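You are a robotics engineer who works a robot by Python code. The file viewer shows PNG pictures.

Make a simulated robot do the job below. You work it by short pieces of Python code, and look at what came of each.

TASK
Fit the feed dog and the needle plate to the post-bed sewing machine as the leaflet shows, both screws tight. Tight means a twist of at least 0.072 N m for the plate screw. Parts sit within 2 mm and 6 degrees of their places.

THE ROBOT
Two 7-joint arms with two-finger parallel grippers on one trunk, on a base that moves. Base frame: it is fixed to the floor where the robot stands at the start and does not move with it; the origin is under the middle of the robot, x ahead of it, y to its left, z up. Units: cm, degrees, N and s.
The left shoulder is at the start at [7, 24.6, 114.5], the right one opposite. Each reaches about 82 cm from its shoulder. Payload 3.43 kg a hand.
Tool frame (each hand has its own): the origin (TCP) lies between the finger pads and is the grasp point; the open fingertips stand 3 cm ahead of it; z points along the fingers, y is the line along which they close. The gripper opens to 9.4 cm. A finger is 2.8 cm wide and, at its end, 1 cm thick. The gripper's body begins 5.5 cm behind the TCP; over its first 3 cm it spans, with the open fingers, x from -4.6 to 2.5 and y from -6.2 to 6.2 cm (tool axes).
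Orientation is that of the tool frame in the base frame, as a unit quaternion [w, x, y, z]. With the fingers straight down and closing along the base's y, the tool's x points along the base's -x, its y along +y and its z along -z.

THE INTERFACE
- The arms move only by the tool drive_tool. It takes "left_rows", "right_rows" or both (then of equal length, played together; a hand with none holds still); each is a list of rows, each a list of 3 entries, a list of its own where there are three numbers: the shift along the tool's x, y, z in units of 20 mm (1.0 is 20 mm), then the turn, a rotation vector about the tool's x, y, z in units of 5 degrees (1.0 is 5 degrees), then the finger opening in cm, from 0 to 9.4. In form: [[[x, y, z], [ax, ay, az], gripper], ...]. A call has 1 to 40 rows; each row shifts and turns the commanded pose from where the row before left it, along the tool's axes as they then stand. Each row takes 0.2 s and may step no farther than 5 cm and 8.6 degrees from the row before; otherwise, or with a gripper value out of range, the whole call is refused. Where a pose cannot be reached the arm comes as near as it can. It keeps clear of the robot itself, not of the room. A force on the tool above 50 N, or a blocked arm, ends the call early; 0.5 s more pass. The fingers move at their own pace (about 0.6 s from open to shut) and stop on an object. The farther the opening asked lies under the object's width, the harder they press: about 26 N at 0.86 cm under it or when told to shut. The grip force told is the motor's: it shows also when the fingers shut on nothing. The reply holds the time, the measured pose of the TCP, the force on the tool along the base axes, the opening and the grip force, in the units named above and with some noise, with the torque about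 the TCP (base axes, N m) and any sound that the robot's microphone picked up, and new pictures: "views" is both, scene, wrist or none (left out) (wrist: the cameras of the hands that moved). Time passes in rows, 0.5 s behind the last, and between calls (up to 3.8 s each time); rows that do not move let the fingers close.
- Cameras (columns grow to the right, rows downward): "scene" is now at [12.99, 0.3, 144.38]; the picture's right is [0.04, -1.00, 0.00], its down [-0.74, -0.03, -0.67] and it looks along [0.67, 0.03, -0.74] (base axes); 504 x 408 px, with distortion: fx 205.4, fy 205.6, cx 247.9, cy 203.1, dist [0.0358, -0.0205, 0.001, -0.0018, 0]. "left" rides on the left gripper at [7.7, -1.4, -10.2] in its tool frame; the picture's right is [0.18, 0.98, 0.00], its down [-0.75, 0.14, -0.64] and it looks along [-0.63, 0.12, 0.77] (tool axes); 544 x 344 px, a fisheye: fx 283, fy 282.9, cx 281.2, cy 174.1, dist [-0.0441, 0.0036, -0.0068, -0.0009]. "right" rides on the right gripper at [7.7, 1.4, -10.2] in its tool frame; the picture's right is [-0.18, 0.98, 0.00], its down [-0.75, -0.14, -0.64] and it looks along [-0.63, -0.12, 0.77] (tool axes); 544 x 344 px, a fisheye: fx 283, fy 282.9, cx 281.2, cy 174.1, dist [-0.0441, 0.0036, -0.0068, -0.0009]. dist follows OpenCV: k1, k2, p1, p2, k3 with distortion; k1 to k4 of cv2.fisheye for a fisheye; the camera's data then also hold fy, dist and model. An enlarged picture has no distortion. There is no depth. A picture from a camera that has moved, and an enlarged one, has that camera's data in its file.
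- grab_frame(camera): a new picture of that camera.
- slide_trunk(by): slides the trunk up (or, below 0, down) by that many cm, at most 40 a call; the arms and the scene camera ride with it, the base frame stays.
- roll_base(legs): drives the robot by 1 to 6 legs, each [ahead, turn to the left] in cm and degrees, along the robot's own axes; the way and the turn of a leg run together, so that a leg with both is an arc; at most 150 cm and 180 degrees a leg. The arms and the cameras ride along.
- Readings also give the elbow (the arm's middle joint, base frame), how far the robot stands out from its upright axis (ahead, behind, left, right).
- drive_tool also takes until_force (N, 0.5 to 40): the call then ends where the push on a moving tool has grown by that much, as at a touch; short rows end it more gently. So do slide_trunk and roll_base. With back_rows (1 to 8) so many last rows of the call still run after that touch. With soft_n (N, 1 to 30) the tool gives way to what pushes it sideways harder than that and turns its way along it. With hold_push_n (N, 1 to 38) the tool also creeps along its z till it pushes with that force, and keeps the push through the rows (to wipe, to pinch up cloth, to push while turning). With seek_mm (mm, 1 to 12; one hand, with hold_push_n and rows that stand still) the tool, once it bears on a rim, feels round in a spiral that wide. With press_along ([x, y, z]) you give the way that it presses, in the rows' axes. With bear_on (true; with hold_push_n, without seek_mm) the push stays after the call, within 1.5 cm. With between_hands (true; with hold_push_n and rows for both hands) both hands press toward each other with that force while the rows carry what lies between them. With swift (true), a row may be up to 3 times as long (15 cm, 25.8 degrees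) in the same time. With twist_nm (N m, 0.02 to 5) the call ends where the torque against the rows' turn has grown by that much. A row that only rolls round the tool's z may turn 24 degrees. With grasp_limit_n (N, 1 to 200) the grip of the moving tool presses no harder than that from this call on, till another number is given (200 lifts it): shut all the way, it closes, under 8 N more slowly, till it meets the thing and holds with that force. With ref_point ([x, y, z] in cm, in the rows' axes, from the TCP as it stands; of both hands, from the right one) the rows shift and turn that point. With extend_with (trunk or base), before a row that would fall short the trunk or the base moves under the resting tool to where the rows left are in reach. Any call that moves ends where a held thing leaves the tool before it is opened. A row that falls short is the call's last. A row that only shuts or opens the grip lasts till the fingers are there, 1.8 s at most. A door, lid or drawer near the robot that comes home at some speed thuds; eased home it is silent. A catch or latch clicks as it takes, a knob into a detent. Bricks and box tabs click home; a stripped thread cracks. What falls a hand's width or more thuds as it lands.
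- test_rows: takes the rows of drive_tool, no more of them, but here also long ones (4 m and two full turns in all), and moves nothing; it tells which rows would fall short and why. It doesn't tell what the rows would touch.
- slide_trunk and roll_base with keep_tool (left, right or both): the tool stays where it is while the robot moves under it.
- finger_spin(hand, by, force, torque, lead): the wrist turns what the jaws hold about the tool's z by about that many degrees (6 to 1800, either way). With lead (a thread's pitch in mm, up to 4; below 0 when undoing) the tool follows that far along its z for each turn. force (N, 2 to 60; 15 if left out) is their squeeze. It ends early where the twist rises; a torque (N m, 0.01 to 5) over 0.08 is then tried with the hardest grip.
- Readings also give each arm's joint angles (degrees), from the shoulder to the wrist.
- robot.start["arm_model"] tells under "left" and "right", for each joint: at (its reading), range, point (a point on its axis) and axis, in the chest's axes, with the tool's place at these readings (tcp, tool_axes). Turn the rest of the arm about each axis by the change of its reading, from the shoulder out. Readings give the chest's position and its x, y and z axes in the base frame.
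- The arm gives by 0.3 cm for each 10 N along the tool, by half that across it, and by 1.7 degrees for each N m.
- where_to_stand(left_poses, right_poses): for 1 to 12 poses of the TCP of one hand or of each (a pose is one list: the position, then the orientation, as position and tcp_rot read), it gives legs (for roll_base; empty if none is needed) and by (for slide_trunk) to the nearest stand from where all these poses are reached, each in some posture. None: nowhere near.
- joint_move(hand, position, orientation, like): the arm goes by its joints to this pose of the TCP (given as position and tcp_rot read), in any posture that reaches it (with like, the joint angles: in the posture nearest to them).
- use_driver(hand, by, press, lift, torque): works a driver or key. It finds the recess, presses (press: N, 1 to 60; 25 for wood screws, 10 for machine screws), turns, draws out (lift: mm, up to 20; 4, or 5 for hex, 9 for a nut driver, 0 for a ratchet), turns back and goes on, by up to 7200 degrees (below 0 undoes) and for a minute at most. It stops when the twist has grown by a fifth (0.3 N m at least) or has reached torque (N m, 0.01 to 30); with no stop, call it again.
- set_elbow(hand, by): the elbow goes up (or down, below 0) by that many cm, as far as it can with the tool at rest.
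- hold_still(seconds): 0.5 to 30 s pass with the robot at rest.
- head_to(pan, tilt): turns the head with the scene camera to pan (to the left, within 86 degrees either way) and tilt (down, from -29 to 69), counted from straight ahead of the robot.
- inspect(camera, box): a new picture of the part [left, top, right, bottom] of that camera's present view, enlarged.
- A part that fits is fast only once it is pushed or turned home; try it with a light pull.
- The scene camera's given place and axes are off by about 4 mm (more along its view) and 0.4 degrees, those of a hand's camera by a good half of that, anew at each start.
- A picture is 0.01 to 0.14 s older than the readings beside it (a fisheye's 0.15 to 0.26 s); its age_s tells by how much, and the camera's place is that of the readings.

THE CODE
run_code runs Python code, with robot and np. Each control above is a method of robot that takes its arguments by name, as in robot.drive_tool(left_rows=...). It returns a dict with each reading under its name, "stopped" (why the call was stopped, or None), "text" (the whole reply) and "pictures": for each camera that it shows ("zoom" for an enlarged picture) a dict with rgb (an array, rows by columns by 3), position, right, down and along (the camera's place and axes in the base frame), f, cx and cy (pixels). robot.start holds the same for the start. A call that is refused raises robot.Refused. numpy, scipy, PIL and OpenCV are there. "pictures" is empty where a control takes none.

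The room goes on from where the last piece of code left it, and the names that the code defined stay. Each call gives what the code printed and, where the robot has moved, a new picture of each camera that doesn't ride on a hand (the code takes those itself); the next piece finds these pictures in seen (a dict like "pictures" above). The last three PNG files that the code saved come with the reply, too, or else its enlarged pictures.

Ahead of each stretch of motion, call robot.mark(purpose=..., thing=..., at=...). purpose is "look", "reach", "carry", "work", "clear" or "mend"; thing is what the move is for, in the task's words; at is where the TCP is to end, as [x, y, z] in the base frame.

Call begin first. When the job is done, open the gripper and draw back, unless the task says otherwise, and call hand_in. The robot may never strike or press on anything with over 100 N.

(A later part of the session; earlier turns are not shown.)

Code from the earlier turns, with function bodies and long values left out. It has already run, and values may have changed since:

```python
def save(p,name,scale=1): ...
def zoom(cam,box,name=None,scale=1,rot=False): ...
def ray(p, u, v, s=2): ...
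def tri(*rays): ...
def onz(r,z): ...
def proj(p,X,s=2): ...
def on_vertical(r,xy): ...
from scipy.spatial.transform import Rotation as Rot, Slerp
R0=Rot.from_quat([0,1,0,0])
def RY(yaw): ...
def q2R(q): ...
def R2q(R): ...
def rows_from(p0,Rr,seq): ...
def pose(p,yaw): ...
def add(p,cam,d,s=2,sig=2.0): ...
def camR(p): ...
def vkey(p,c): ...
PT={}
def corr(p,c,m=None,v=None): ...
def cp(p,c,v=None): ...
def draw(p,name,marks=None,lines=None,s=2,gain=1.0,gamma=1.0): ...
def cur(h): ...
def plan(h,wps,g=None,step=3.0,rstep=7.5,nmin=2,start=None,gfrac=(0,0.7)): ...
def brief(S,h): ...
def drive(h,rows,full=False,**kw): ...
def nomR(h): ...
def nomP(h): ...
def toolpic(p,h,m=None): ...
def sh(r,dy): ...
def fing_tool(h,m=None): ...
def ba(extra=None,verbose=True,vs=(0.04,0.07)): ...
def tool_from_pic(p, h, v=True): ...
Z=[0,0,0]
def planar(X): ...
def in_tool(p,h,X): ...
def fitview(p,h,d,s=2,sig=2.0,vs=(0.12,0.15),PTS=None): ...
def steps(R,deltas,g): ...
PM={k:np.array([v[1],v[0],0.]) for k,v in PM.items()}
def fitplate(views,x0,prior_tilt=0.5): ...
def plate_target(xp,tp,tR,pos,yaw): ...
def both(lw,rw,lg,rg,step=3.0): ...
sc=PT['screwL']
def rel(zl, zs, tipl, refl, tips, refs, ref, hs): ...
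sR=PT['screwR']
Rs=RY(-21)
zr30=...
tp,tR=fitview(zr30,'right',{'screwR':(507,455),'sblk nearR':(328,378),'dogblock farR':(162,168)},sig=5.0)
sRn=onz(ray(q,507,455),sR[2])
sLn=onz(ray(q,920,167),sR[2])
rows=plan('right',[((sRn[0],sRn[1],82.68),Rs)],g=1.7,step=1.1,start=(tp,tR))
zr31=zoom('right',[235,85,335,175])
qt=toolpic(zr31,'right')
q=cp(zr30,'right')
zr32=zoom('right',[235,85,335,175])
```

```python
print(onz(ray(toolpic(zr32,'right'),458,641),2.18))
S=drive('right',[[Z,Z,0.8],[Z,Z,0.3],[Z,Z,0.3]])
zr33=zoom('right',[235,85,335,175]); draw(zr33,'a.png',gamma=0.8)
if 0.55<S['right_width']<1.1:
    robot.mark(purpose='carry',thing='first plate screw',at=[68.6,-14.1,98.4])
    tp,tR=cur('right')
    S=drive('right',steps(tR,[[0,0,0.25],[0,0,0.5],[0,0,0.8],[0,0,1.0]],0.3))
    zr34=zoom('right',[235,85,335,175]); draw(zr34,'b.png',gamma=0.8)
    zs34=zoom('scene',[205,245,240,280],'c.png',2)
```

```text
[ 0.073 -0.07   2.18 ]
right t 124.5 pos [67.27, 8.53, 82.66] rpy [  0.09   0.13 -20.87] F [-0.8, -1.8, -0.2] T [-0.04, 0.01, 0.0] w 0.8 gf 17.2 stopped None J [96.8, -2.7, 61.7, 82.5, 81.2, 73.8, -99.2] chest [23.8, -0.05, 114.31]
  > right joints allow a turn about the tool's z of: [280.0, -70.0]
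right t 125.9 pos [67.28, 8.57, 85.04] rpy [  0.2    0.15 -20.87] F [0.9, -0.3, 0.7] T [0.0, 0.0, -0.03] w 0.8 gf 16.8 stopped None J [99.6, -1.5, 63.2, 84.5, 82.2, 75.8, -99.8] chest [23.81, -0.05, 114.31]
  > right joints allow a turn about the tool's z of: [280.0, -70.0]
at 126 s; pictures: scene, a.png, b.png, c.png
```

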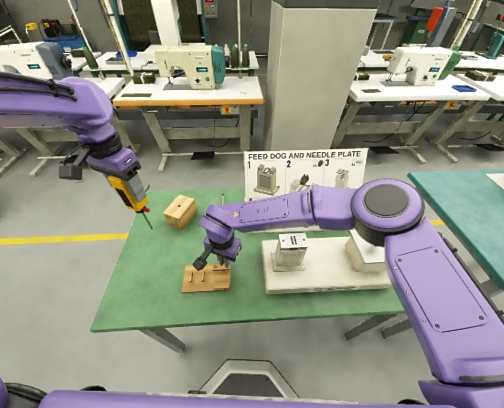

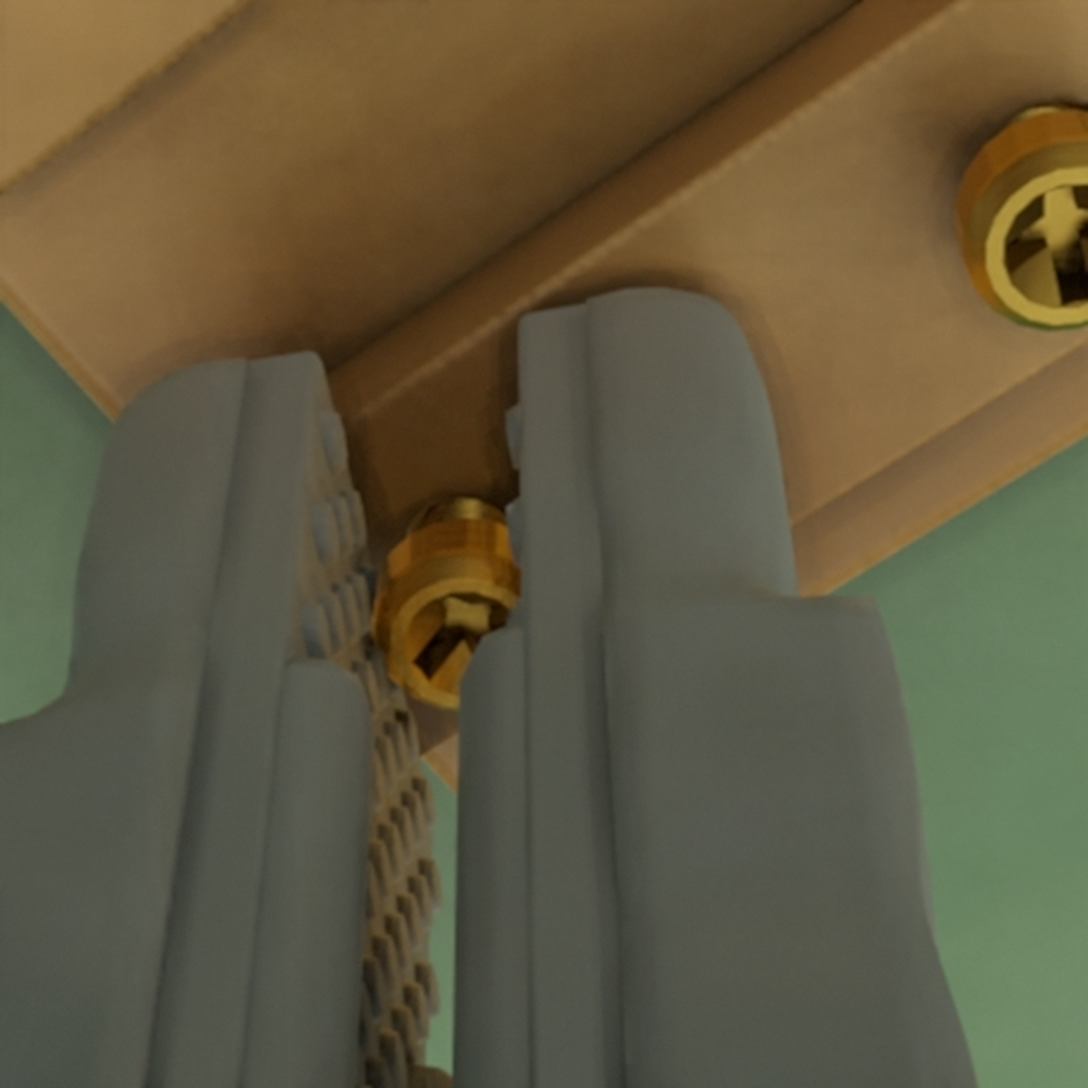

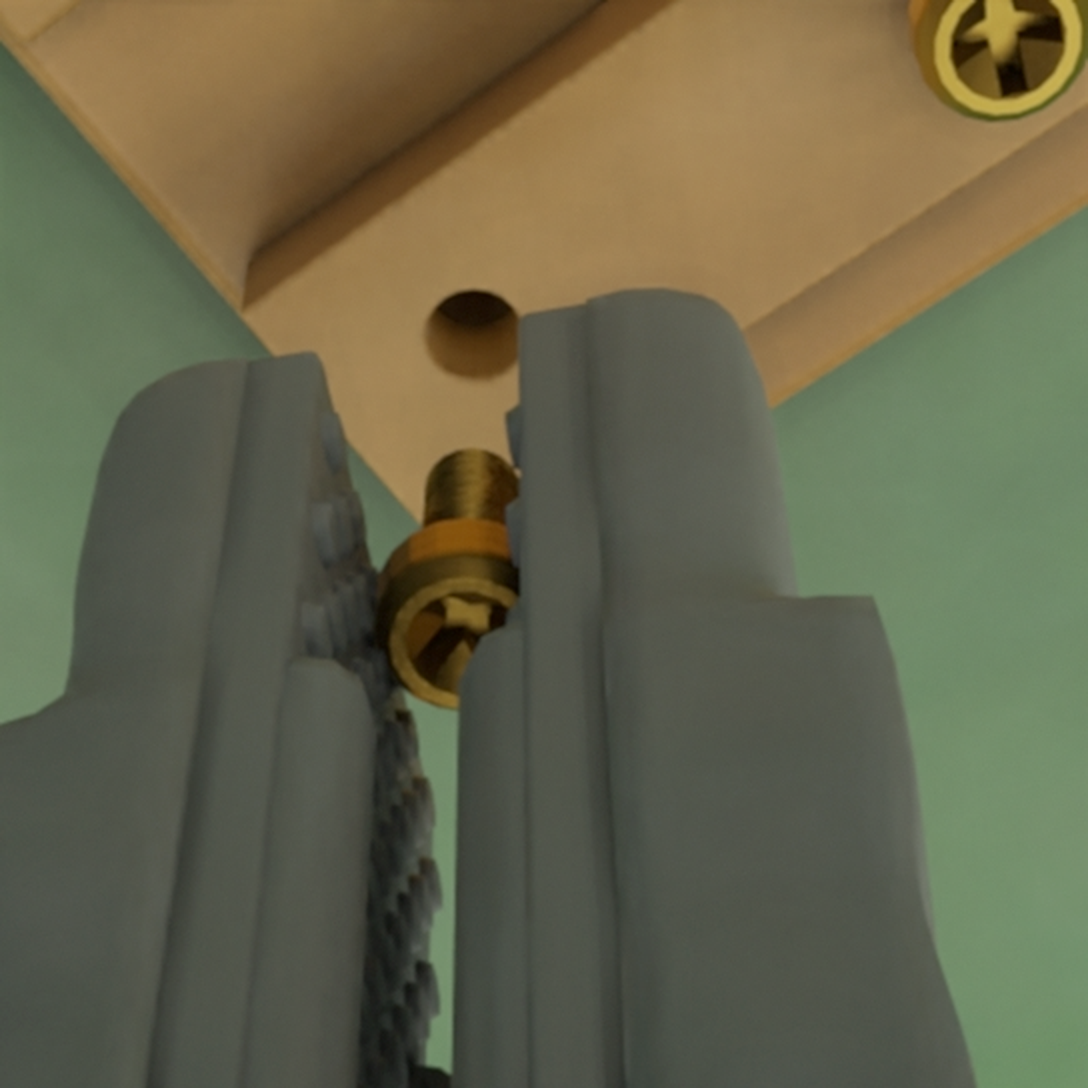

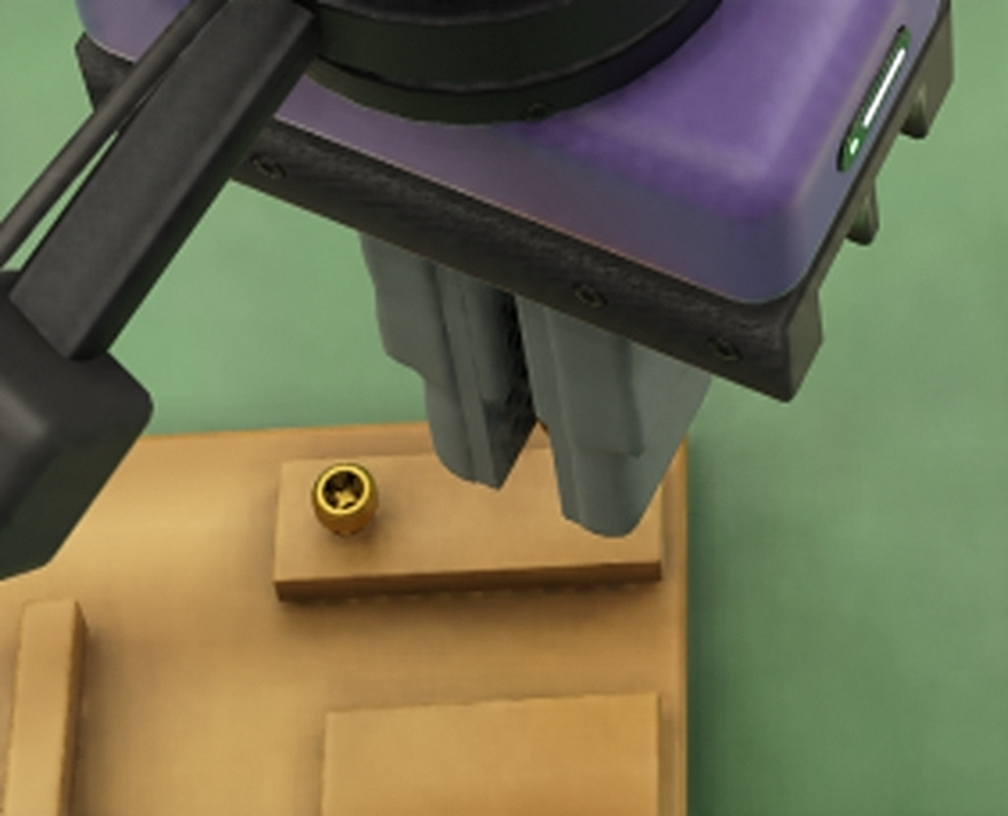

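```python
qt=toolpic(zr34,'right')
print(onz(ray(qt,462,642),2.18),[onz(ray(qt,472,488),z) for z in (3.4,3.6,3.8)], np.linalg.norm(onz(ray(qt,425,500),3.4)-onz(ray(qt,518,490),3.4)))
hR=PT['holeR']; hL=PT['holeL']; print(hR,hL)
tp,tR=cur('right')
rows=plan('right',[((67.3,8.0,90),Rs),((67.6,3,99.5),Rs),((68.2,-7,102),Rs),((hR[0]+0.05,hR[1],99.9),Rs)],step=3.0,start=(tp,tR))
t=robot.test_rows(right_rows=rows)['text']; print(len(rows),t)
if t.startswith('every'):
    S=drive('right',rows)
    zr35=zoom('right',[235,65,345,175]); draw(zr35,'a.png',gamma=0.8)
    zr35b=zoom('right',[220,10,420,180]); draw(zr35b,'b.png',gamma=0.8)
    zs35=zoom('scene',[272,222,316,262],'c.png',2)
```

```text
[ 0.063 -0.052  2.18 ] [array([0.203, 0.016, 3.4  ]), array([ 0.093, -0.006,  3.6  ]), array([-0.018, -0.029,  3.8  ])] 0.47974969725036853
[ 68.608 -14.062  94.798] [68.076 -8.295 94.799]
13 every row is in reach
right t 129.1 pos [68.66, -14.08, 100.01] rpy [ -0.11  -0.02 -20.87] F [0.2, 0.9, -0.1] T [0.04, -0.01, -0.01] w 0.8 gf 17.5 stopped None J [123.7, 41.2, 60.7, 113.0, 84.3, 90.6, -123.3] chest [23.81, -0.06, 114.31]
  > right joints allow a turn about the tool's z of: [300.0, -40.0]
at 129 s; pictures: scene, a.png, b.png, c.png
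```

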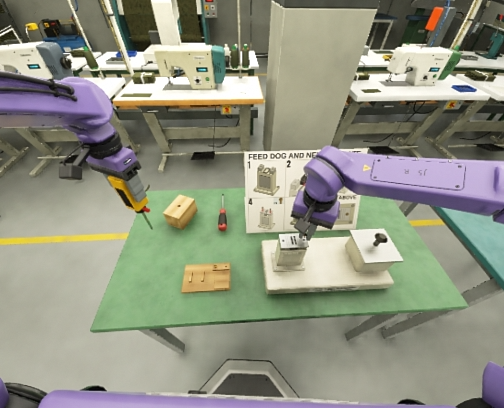

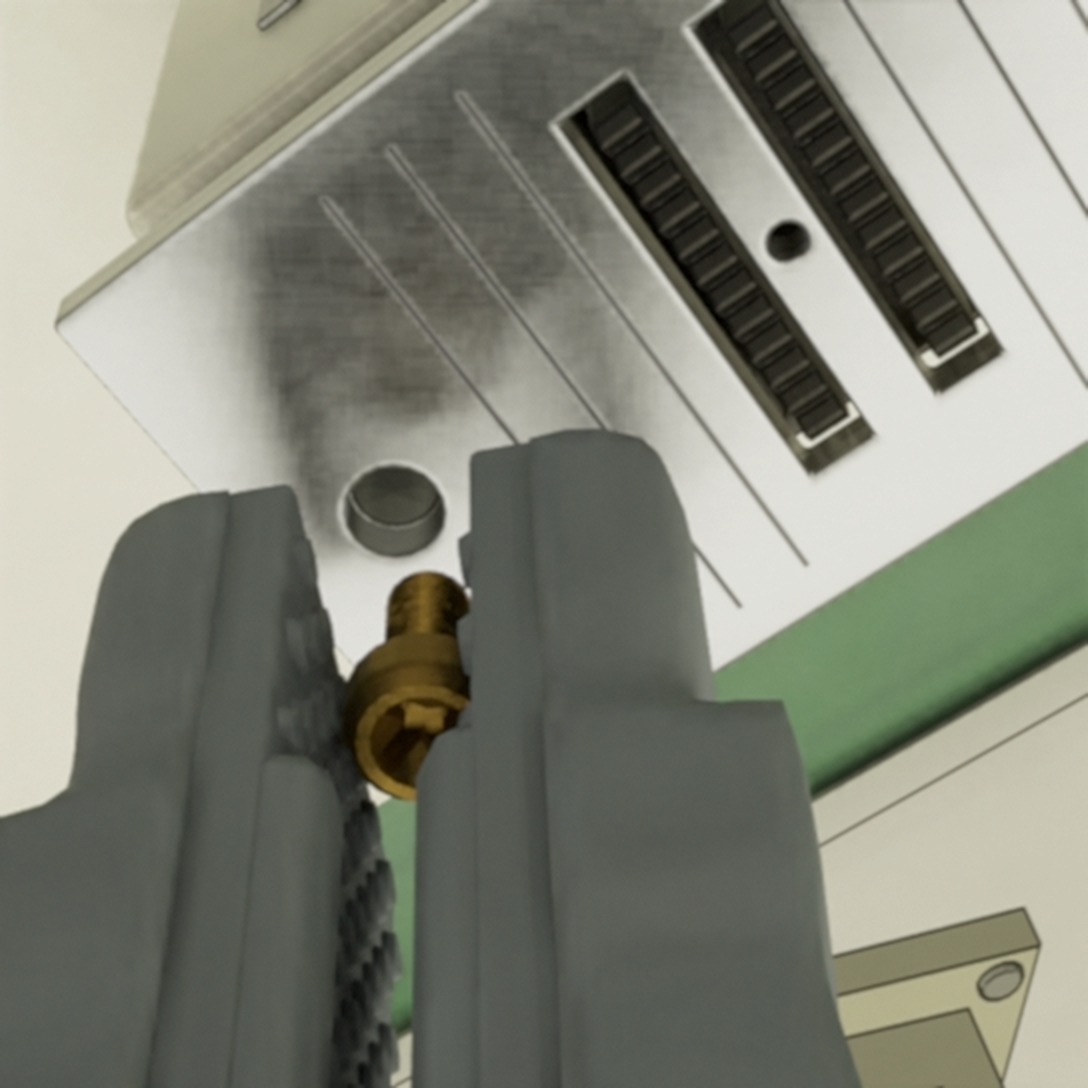

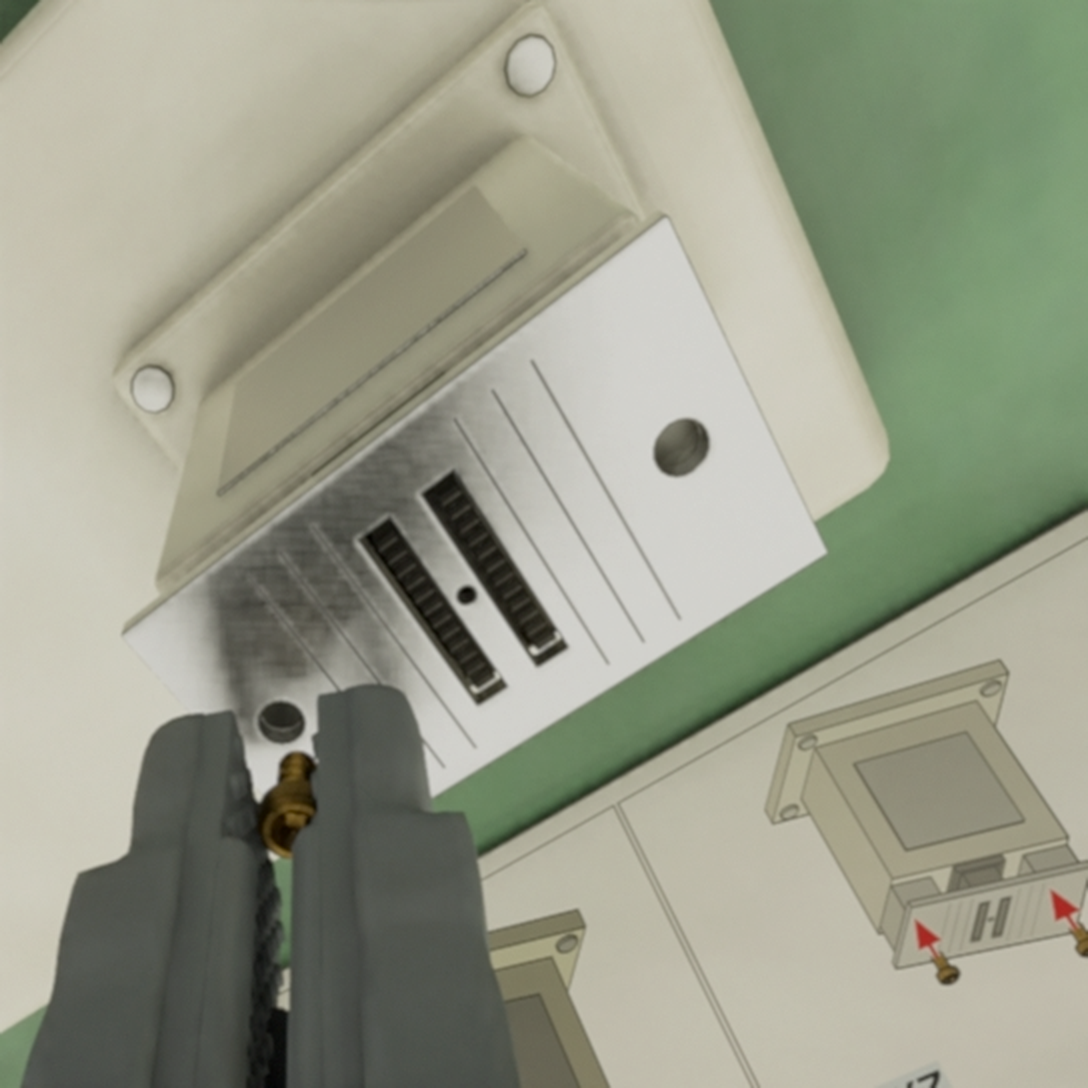

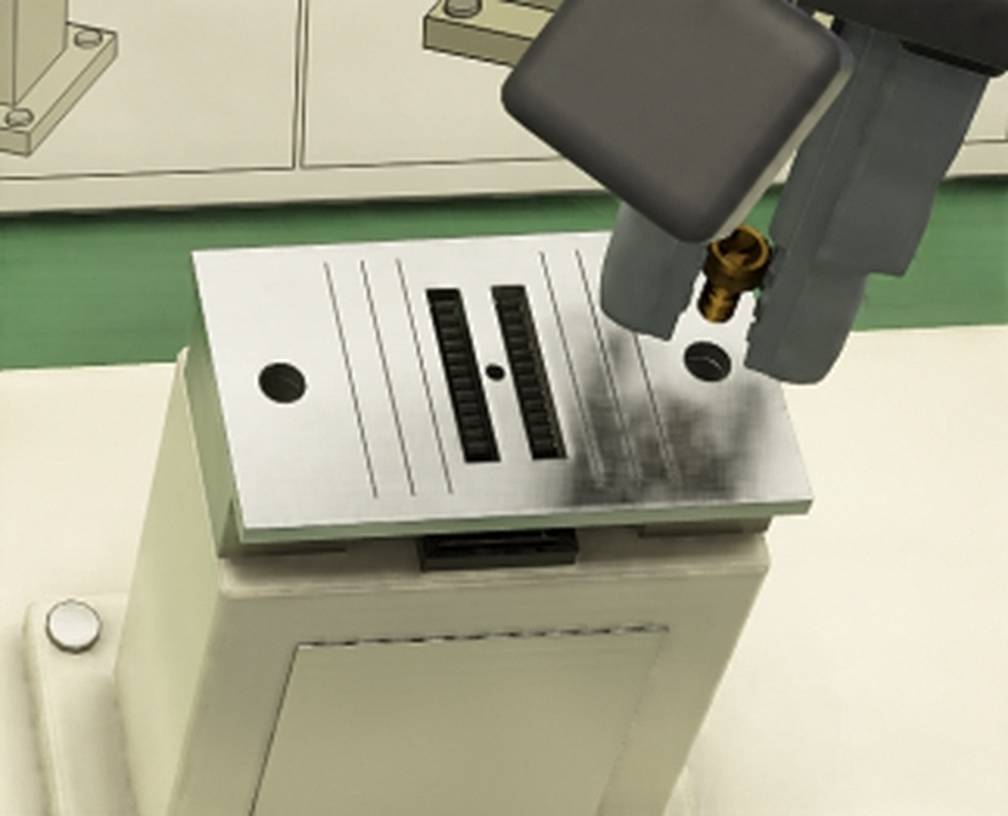

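```python
PLc=np.array([68.33,-11.18,95.17]); PLR=Rot.from_euler('z',5.35,degrees=True)
PW={k:PLc+PLR.apply(v) for k,v in PM.items()}
d35={'plate holeR':(281,721),'plate holeL':(681,447),'plate nearR':(122,634),'plate nearL':(667,216),'plate farL':(827,551),'plate needle':(466,595),'slotR farR':(478,704),'slotR farL':(509,686),'slotL farR':(538,666),'slotL farL':(569,647)}
tp,tR=fitview(zr35b,'right',d35,PTS=PW,sig=1.5)
print(tp,(tR*R0.inv()).as_euler('xyz',degrees=True))
fitview(zs35,'scene',{'plate holeR':(708,361),'plate holeL':(282,383),'plate nearR':(813,498),'plate nearL':(243,529),'plate farL':(191,252),'plate needle':(495,372)},PTS=PW)
SCR=np.array([0.07,-0.01,3.64])
hole=onz(ray(cp(zr35,'right'),394,509),PLc[2]); print(hole,PW['plate holeR'],'hole in tool',tR.inv().apply(hole-tp),'tip-hole',tp+tR.apply(SCR)-hole)
X,res=tri(ray(cp(zr35,'right'),429,607),ray(cp(zs35,'scene'),716,309)); print(X-hole,res)
for h in (1.0,1.2,1.4): print(h,onz(ray(cp(zr35,'right'),429,607),PLc[2]+h)-hole,onz(ray(cp(zs35,'scene'),716,309),PLc[2]+h)-hole)
print('head',onz(ray(cp(zs35,'scene'),739,246),PLc[2]+1.2+1.46)-hole)
```

```text
view [ 0.066  0.136 -0.116 -0.041 -0.016  0.115] res px [ 0.7 -0.6 -0.2  0.3 -0.1  0.1  0.7 -0.9 -0.2  0.8  0.6 -1.1 -0.4  1.3 -0.5 -0.4 -1.   1.3  0.3 -0.4]
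[ 68.726 -13.86  100.151] [ -0.064  -0.17  -20.939]
view [-0.006 -0.004 -0.014  0.022  0.008  0.119] res px [-0.9  0.6  0.2 -0.4  0.5  1.7  0.3 -0.3 -0.1 -1.8  0.1  0.1]
[ 68.613 -14.084  95.17 ] [ 68.601 -14.072  95.17 ] hole in tool [ 0.041 -0.244  4.981] tip-hole [0.053 0.232 1.34 ]
[ 0.401 -0.009  0.653] [0.028, 0.028]
1.0 [0.229 0.125 1.   ] [0.179 0.066 1.   ]
1.2 [0.133 0.186 1.2  ] [0.047 0.126 1.2  ]
1.4 [0.036 0.247 1.4  ] [-0.084  0.187  1.4  ]
head [0.075 0.12  2.66 ]
at 129 s; pictures: none, as the robot has not moved
```

```python
rows=plan('right',[(tp+np.array([-0.06,-0.18,-1.0]),tR)],step=0.5,start=(tp,tR))
S=drive('right',rows)
zr36=zoom('right',[235,65,345,175]); draw(zr36,'a.png',gamma=0.8)
zr36b=zoom('right',[220,10,420,180]); draw(zr36b,'b.png',gamma=0.8)
zs36=zoom('scene',[272,222,316,262],'c.png',2)
```

```text
right t 130.4 pos [68.68, -14.41, 99.02] rpy [ -0.23  -0.04 -20.87] F [-0.1, -0.1, 0.0] T [-0.02, -0.03, 0.0] w 0.8 gf 17.8 stopped None J [122.9, 41.5, 60.1, 113.4, 83.5, 89.4, -122.6] chest [23.8, -0.06, 114.31]
  > right joints allow a turn about the tool's z of: [300.0, -50.0]
at 130 s; pictures: scene, a.png, b.png, c.png
```

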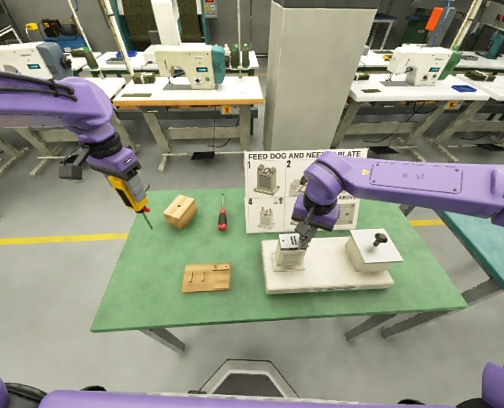

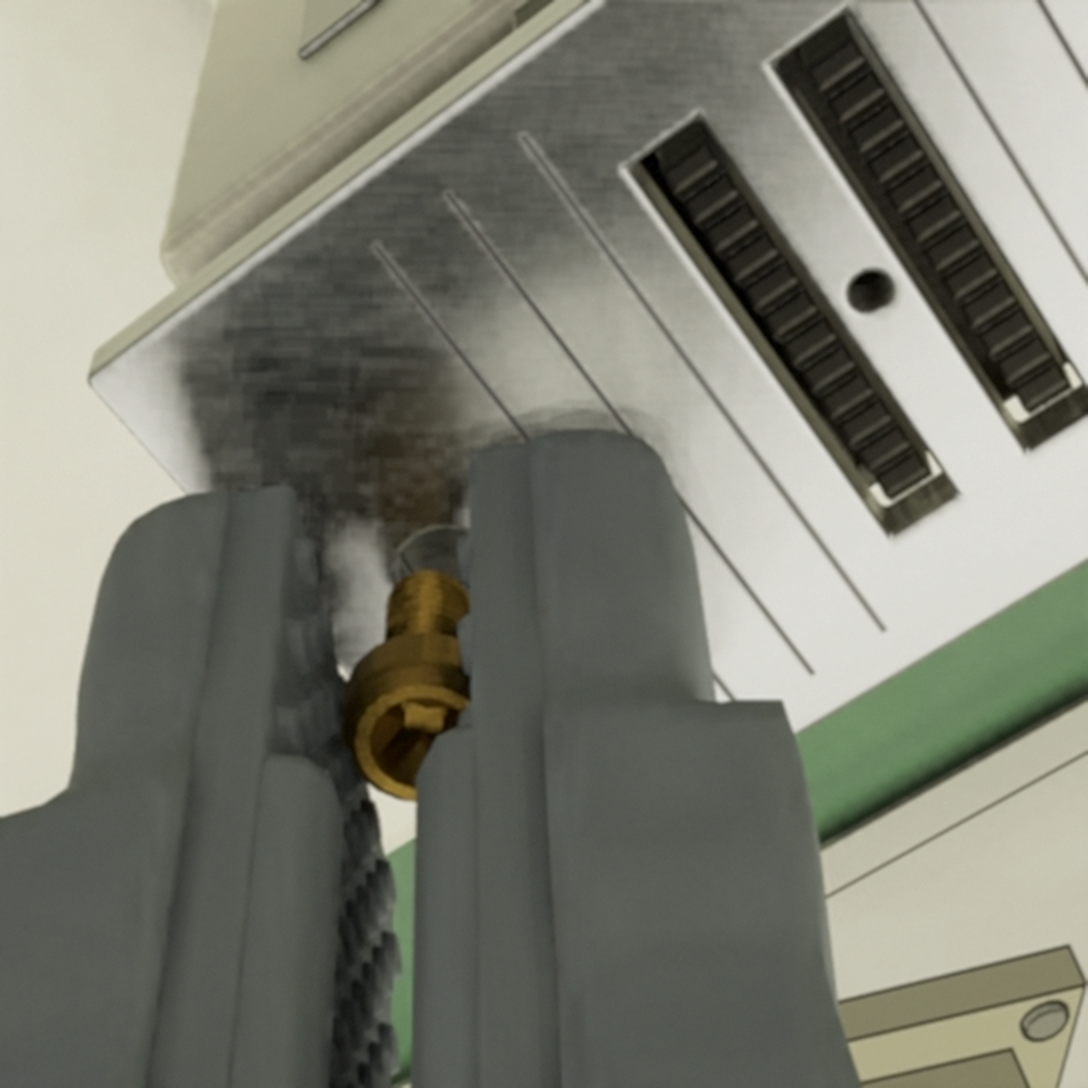

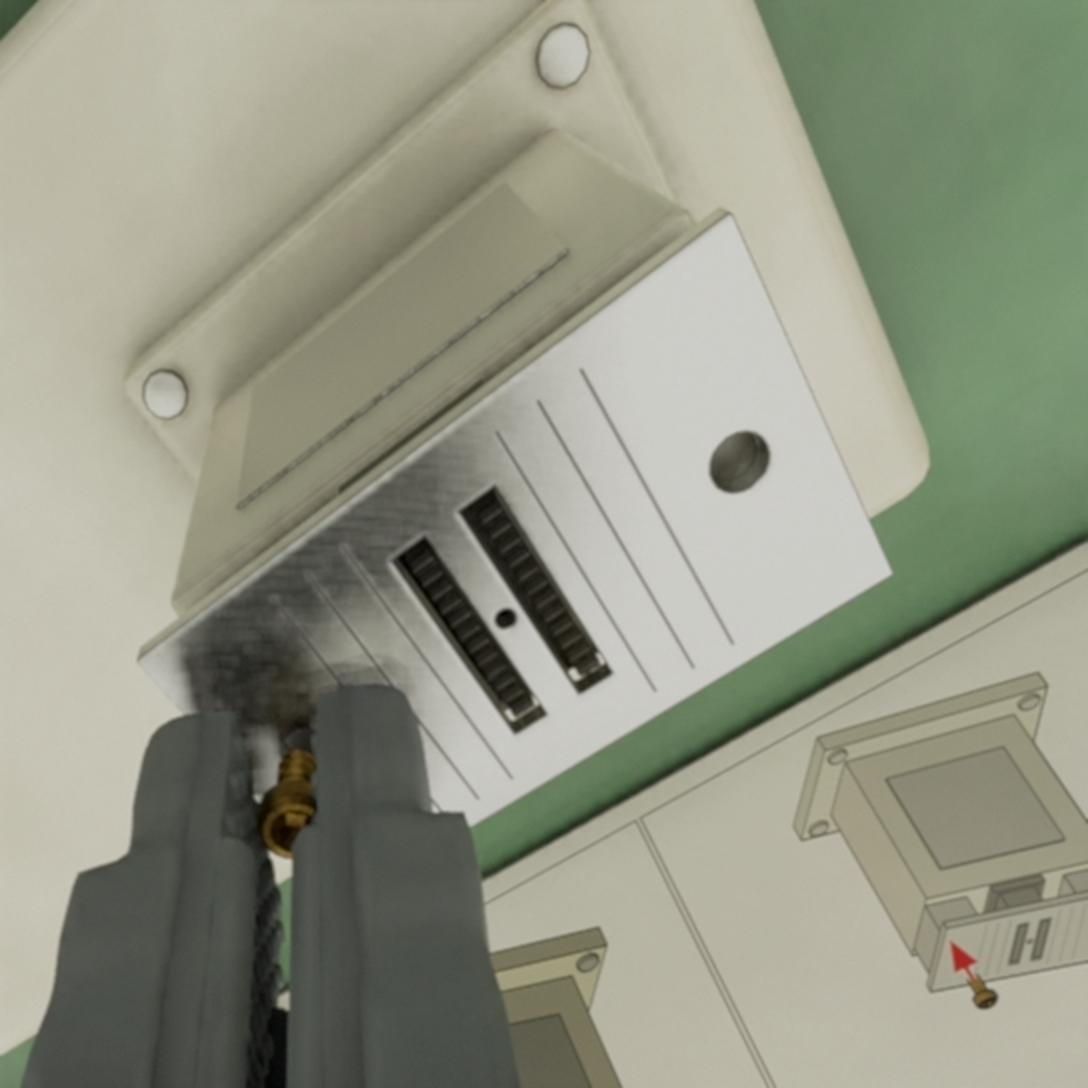

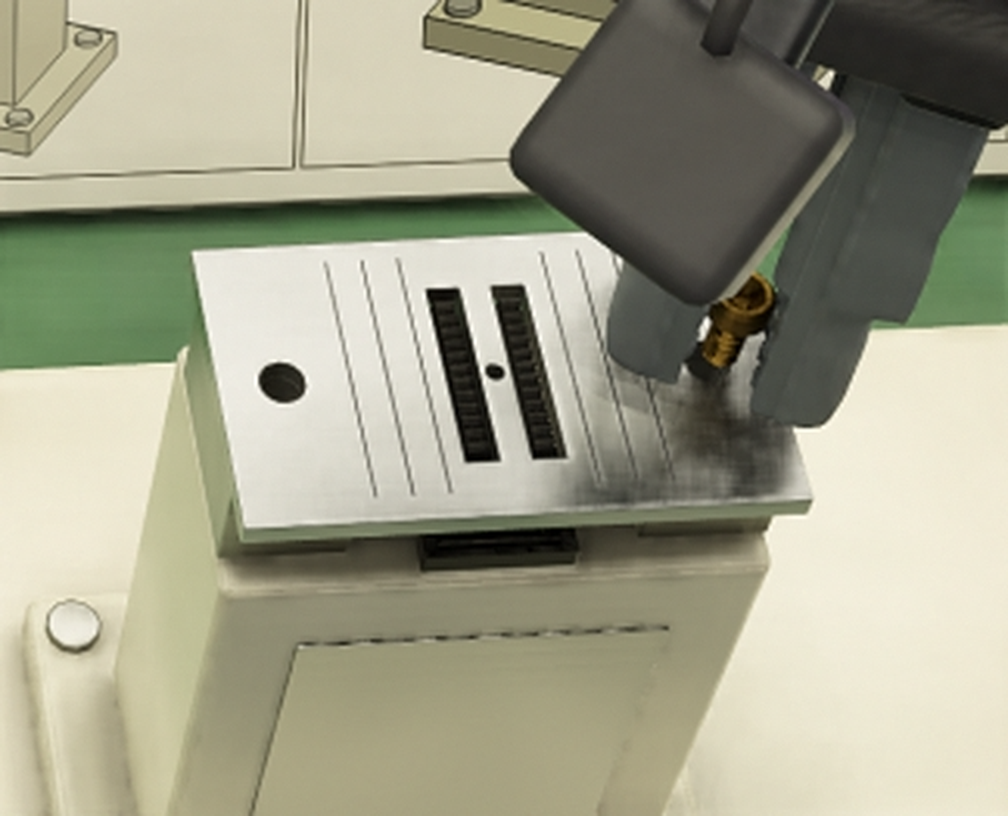

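```python
d36={'plate holeL':(739,461),'plate nearR':(138,659),'plate nearL':(731,214),'plate farL':(892,573),'plate needle':(505,618),'slotR farR':(517,734),'slotR farL':(548,714),'slotL farR':(580,694),'slotL farL':(612,673)}
tp,tR=fitview(zr36b,'right',d36,PTS=PW,sig=1.5)
hole=PW['plate holeR']; e=tp+tR.apply(SCR)-hole; print(tp,e)
for h in (0.15,0.3): print(h,onz(ray(cp(zs36,'scene'),719,354),PLc[2]+h)-hole)
S=drive('right',steps(tR,[[-0.5*e[0],-0.55*e[1],-0.08]],0.3))
zr37=zoom('right',[235,65,345,175]); draw(zr37,'a.png',gamma=0.8)
zs37=zoom('scene',[272,222,316,262],'c.png',2)
```

```text
view [ 0.013  0.117 -0.064 -0.026 -0.028  0.033] res px [-0.4  1.2  0.   0.7  0.6 -0.8 -0.4  0.   0.8 -0.6 -2.   0.2  0.3 -0.5 -1.   0.4  1.9 -0.3]
[ 68.686 -14.222  99.064] [ 0.023 -0.149  0.254]
0.15 [ 0.028 -0.159  0.15 ]
0.3 [-0.068 -0.114  0.3  ]
right t 131.0 pos [68.67, -14.21, 98.95] rpy [ -0.23  -0.04 -20.87] F [0.6, 0.1, -0.6] T [0.01, 0.01, -0.03] w 0.8 gf 17.4 stopped None J [122.6, 41.4, 60.0, 113.3, 83.5, 89.2, -122.6] chest [23.8, -0.06, 114.31]
  > right joints allow a turn about the tool's z of: [300.0, -50.0]
at 131 s; pictures: scene, a.png, c.png
```

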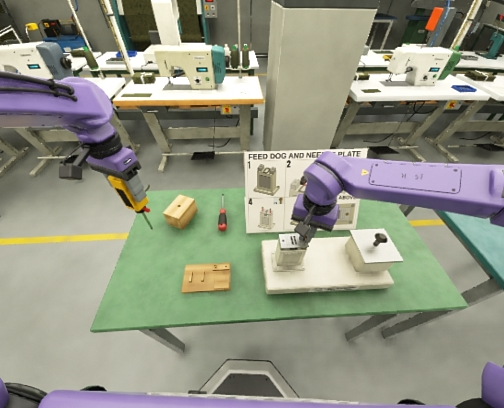

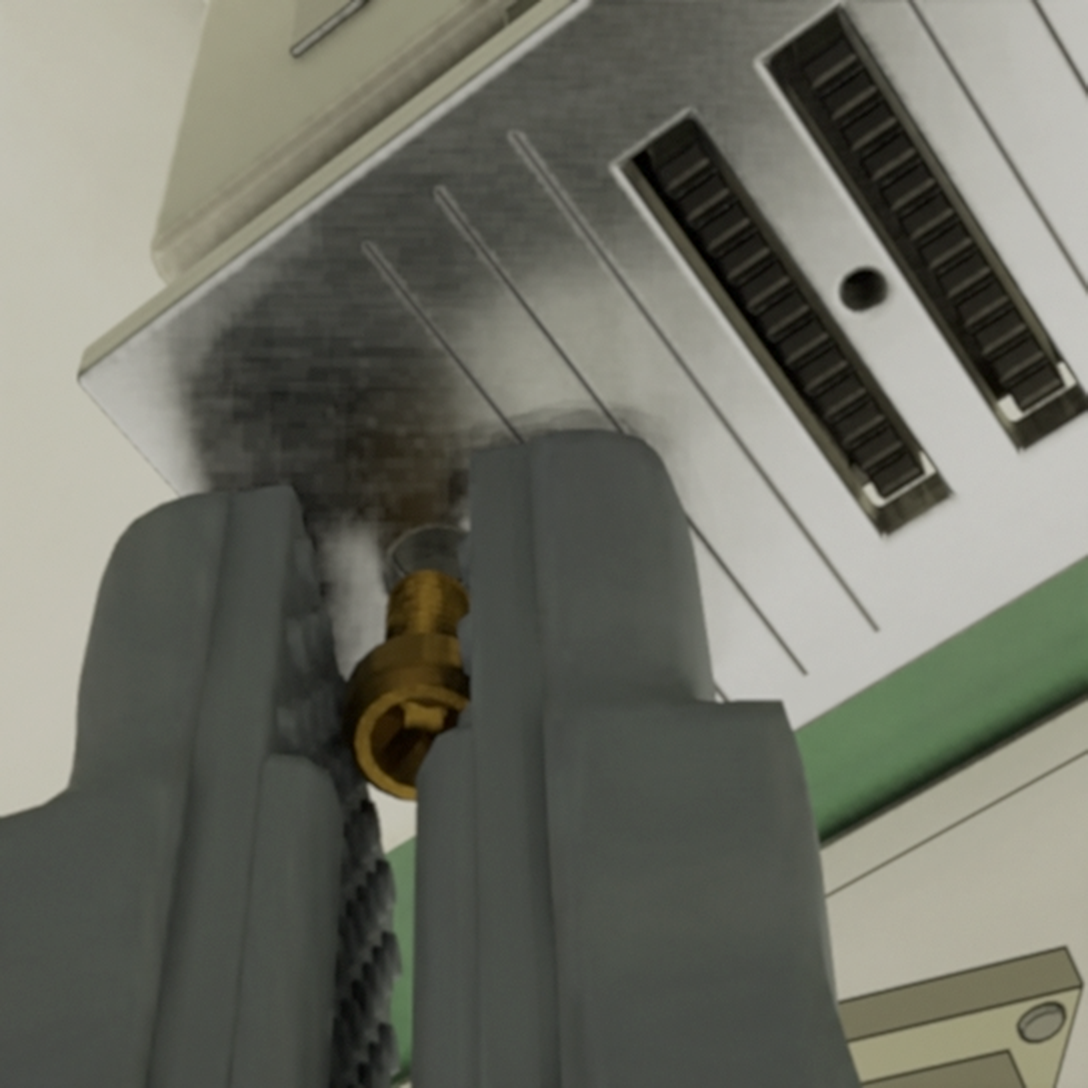

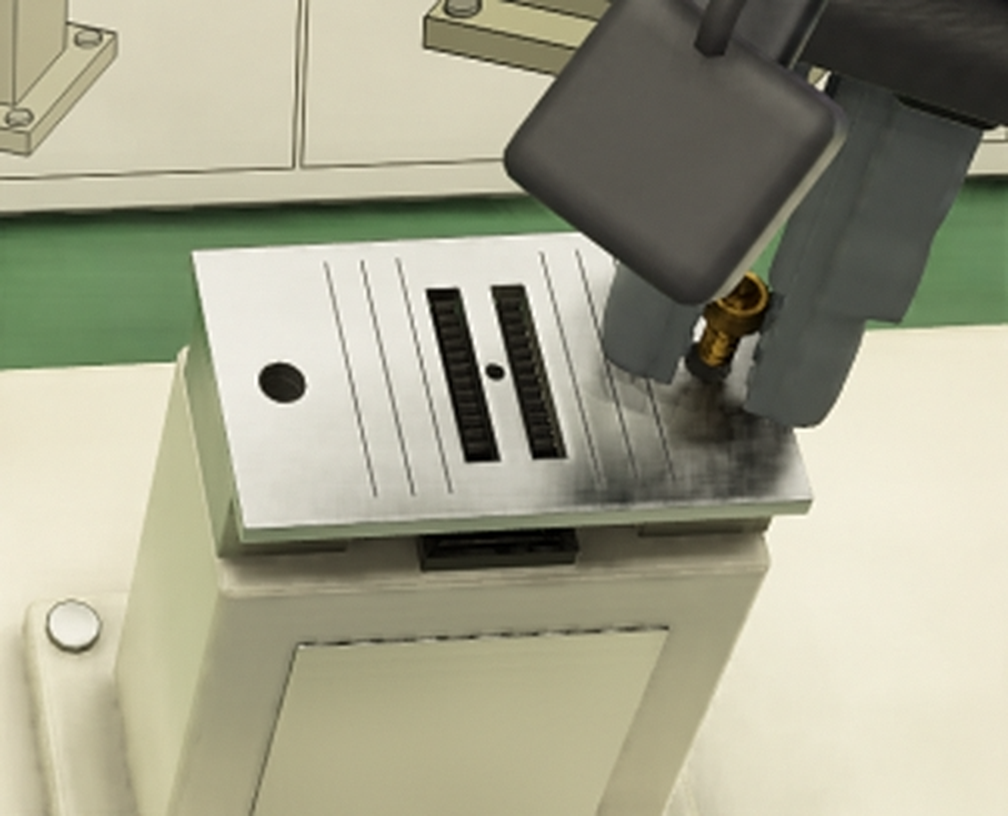

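```python
S=drive('right',steps(tR,[[-0.01,0.04,-0.1]]+[[0,0,-0.1]]*4+[[0,0,-0.07]]*8,0.3),until_force=2.5)
zr38=zoom('right',[235,65,345,175]); draw(zr38,'a.png',gamma=0.8)
zs38=zoom('scene',[272,222,316,262],'c.png',2)
print(tool_from_pic(zr37,'right',v=False)[0],tool_from_pic(zr38,'right',v=False)[0])
```

```text
right t 133.9 pos [68.68, -14.11, 97.99] rpy [ -0.23  -0.04 -20.87] F [-1.1, 0.1, 0.5] T [-0.02, -0.01, 0.01] w 0.79 gf 17.9 stopped stopped in row 12 (right hand): the force on the tool changed by as much as was asked; the commanded pose now lies on the row's line, as far along as the tool got J [121.7, 41.2, 59.7, 113.4, 83.0, 88.2, -121.7] chest [23.78, -0.07, 114.31]
  > right joints allow a turn about the tool's z of: [300.0, -50.0]
  > stopped in row 12 (right hand): the force on the tool changed by as much as was asked; the commanded pose now lies on the row's line, as far along as the tool got
[ 68.753 -14.17   98.792] [ 68.583 -14.098  98.049]
at 134 s; pictures: scene, a.png, c.png
```

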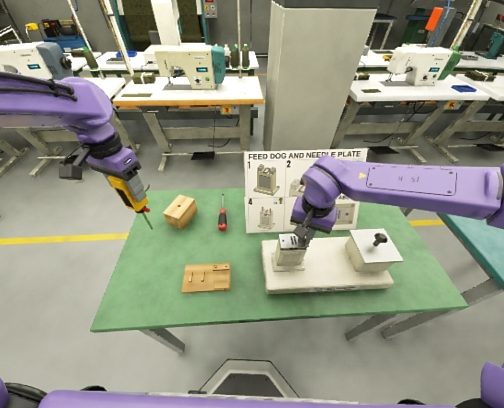

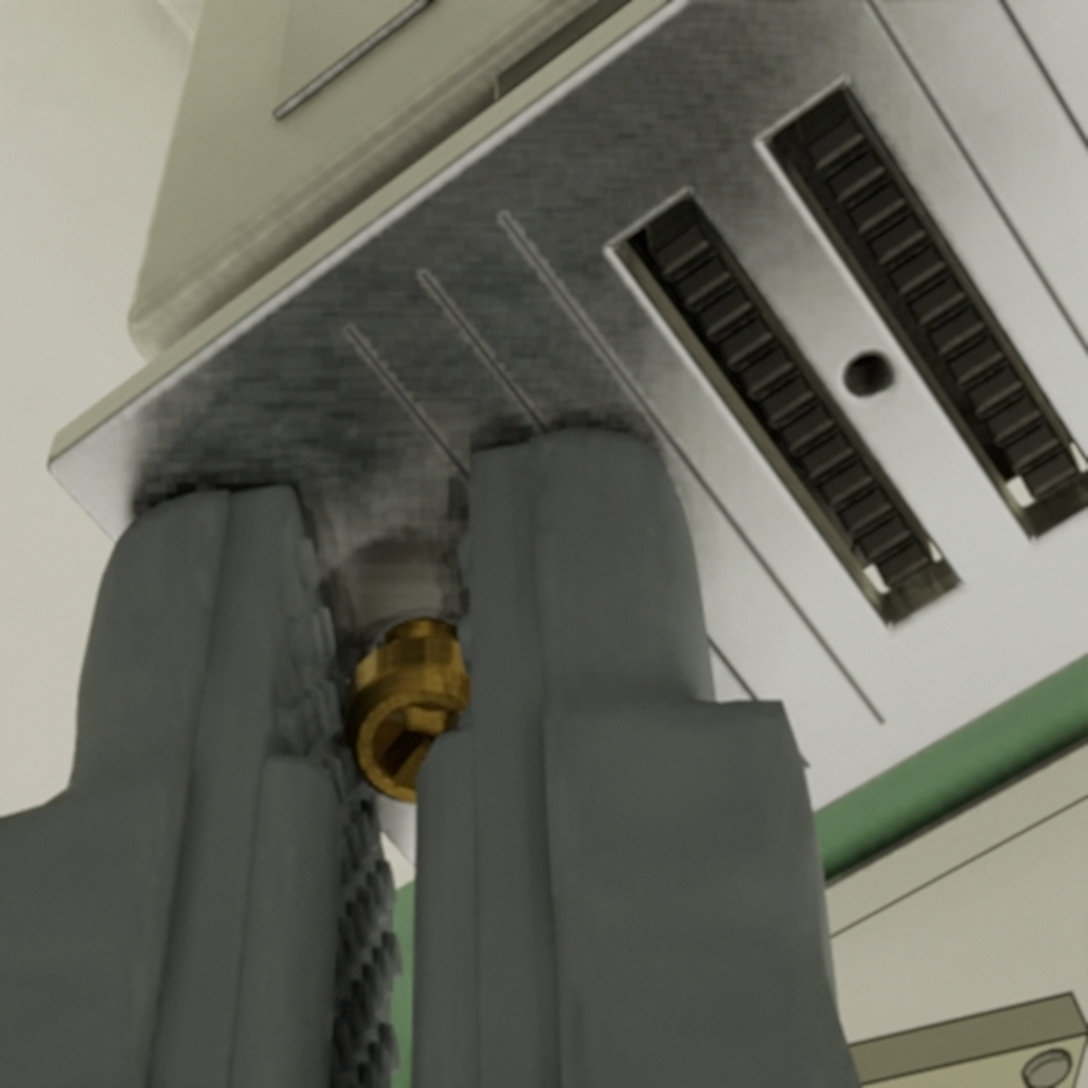

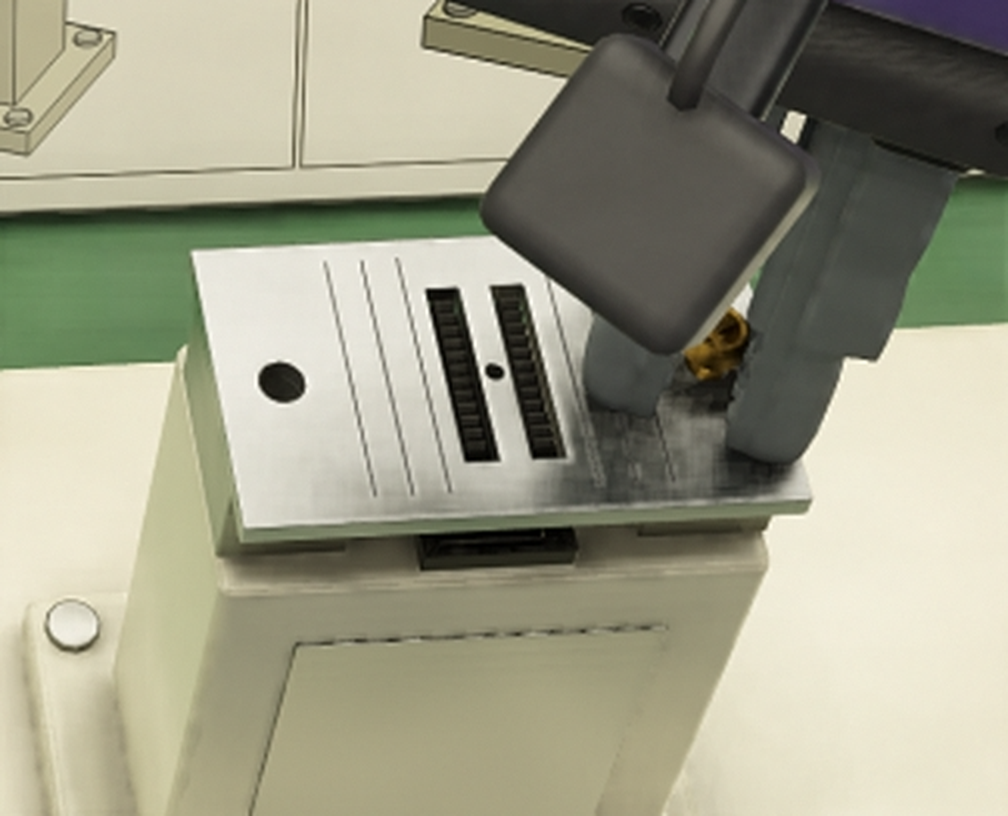

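```python
d38={'plate nearR':(47,464),'plate needle':(869,374),'slotR farR':(891,629),'slotR farL':(964,584),'slotL farR':(1033,541),'slotR nearR':(603,248),'slotR nearL':(688,187),'slotL nearR':(754,139),'slotL nearL':(846,78)}
tp,tR=fitview(zr38,'right',d38,PTS=PW,sig=2)
print(tp,(tR*R0.inv()).as_euler('xyz',degrees=True),'hole in tool',tR.inv().apply(PW['plate holeR']-tp))
zr38b=zoom('right',[220,10,420,180]); draw(zr38b,'b.png',gamma=0.8)
S=robot.hold_still(seconds=0.5) if False else S
```

```text
view [ 0.116  0.084  0.068 -0.042 -0.153  0.091] res px [-2.1  2.6 -1.6 -0.3 -2.4 -0.3 -1.1 -0.3 -1.4  1.   5.8 -3.6 -0.7  1.9  6.1 -1.6 -3.   0.8]
[ 68.725 -14.089  98.056] [ -0.231  -0.138 -21.053] hole in tool [ 0.129 -0.017  2.886]
at 134 s; pictures: b.png
```

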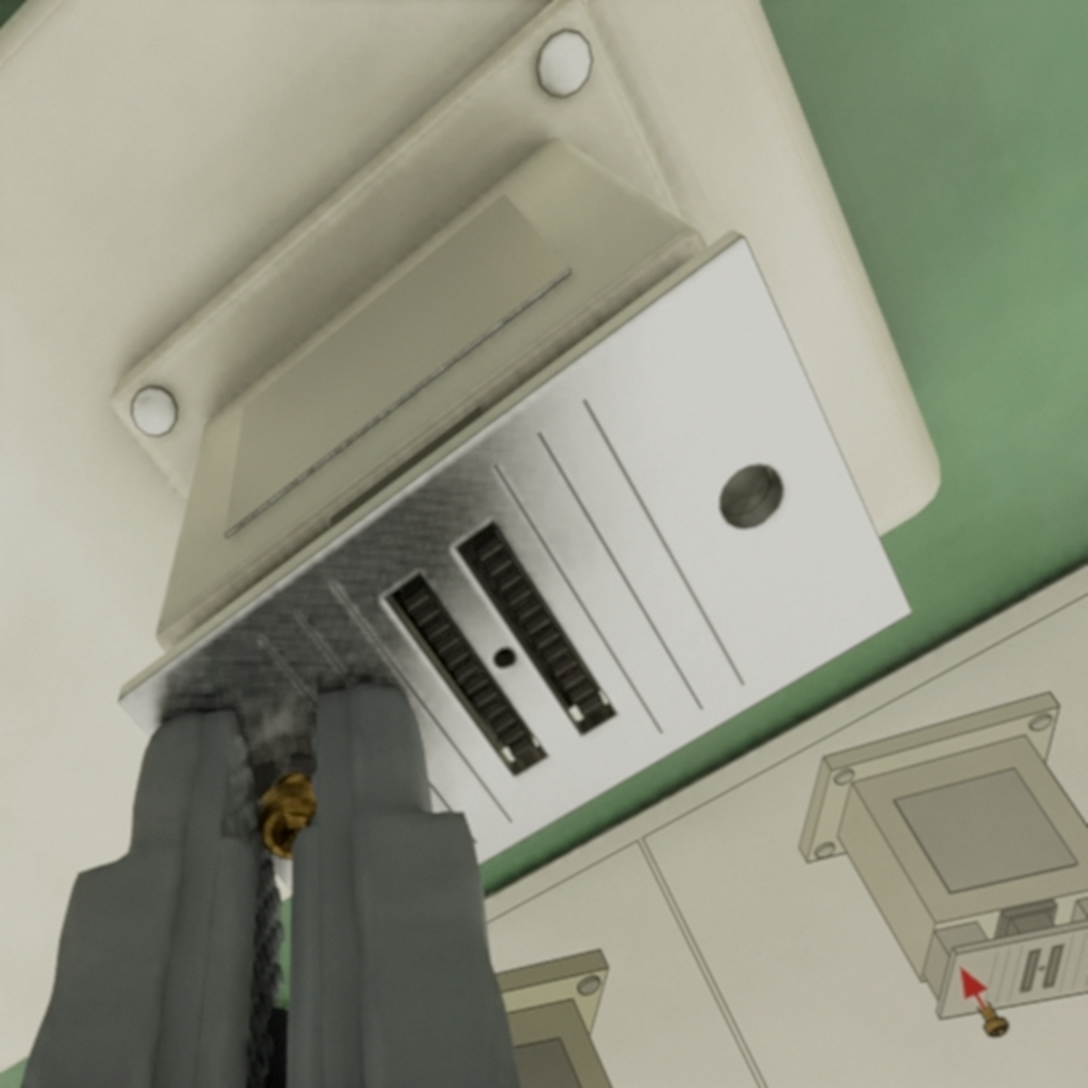

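```python
robot.mark(purpose='work',thing='first plate screw',at=[68.6,-14.1,98.2])
S=drive('right',[[Z,Z,1.0],[Z,Z,1.5],[[0.04,0,-0.125],Z,1.6]])
zr39=zoom('right',[235,65,345,175]); draw(zr39,'a.png',gamma=0.8)
zs39=zoom('scene',[272,222,316,262],'c.png',2)
```

```text
right t 135.0 pos [68.66, -14.08, 98.43] rpy [ -0.25   0.07 -20.87] F [0.6, -0.3, 0.1] T [0.02, -0.03, 0.01] w 1.58 gf 0.0 stopped None J [122.0, 41.2, 59.9, 113.4, 83.2, 88.6, -121.9] chest [23.79, -0.06, 114.31]
  > right joints allow a turn about the tool's z of: [300.0, -50.0]
at 135 s; pictures: scene, a.png, c.png
```

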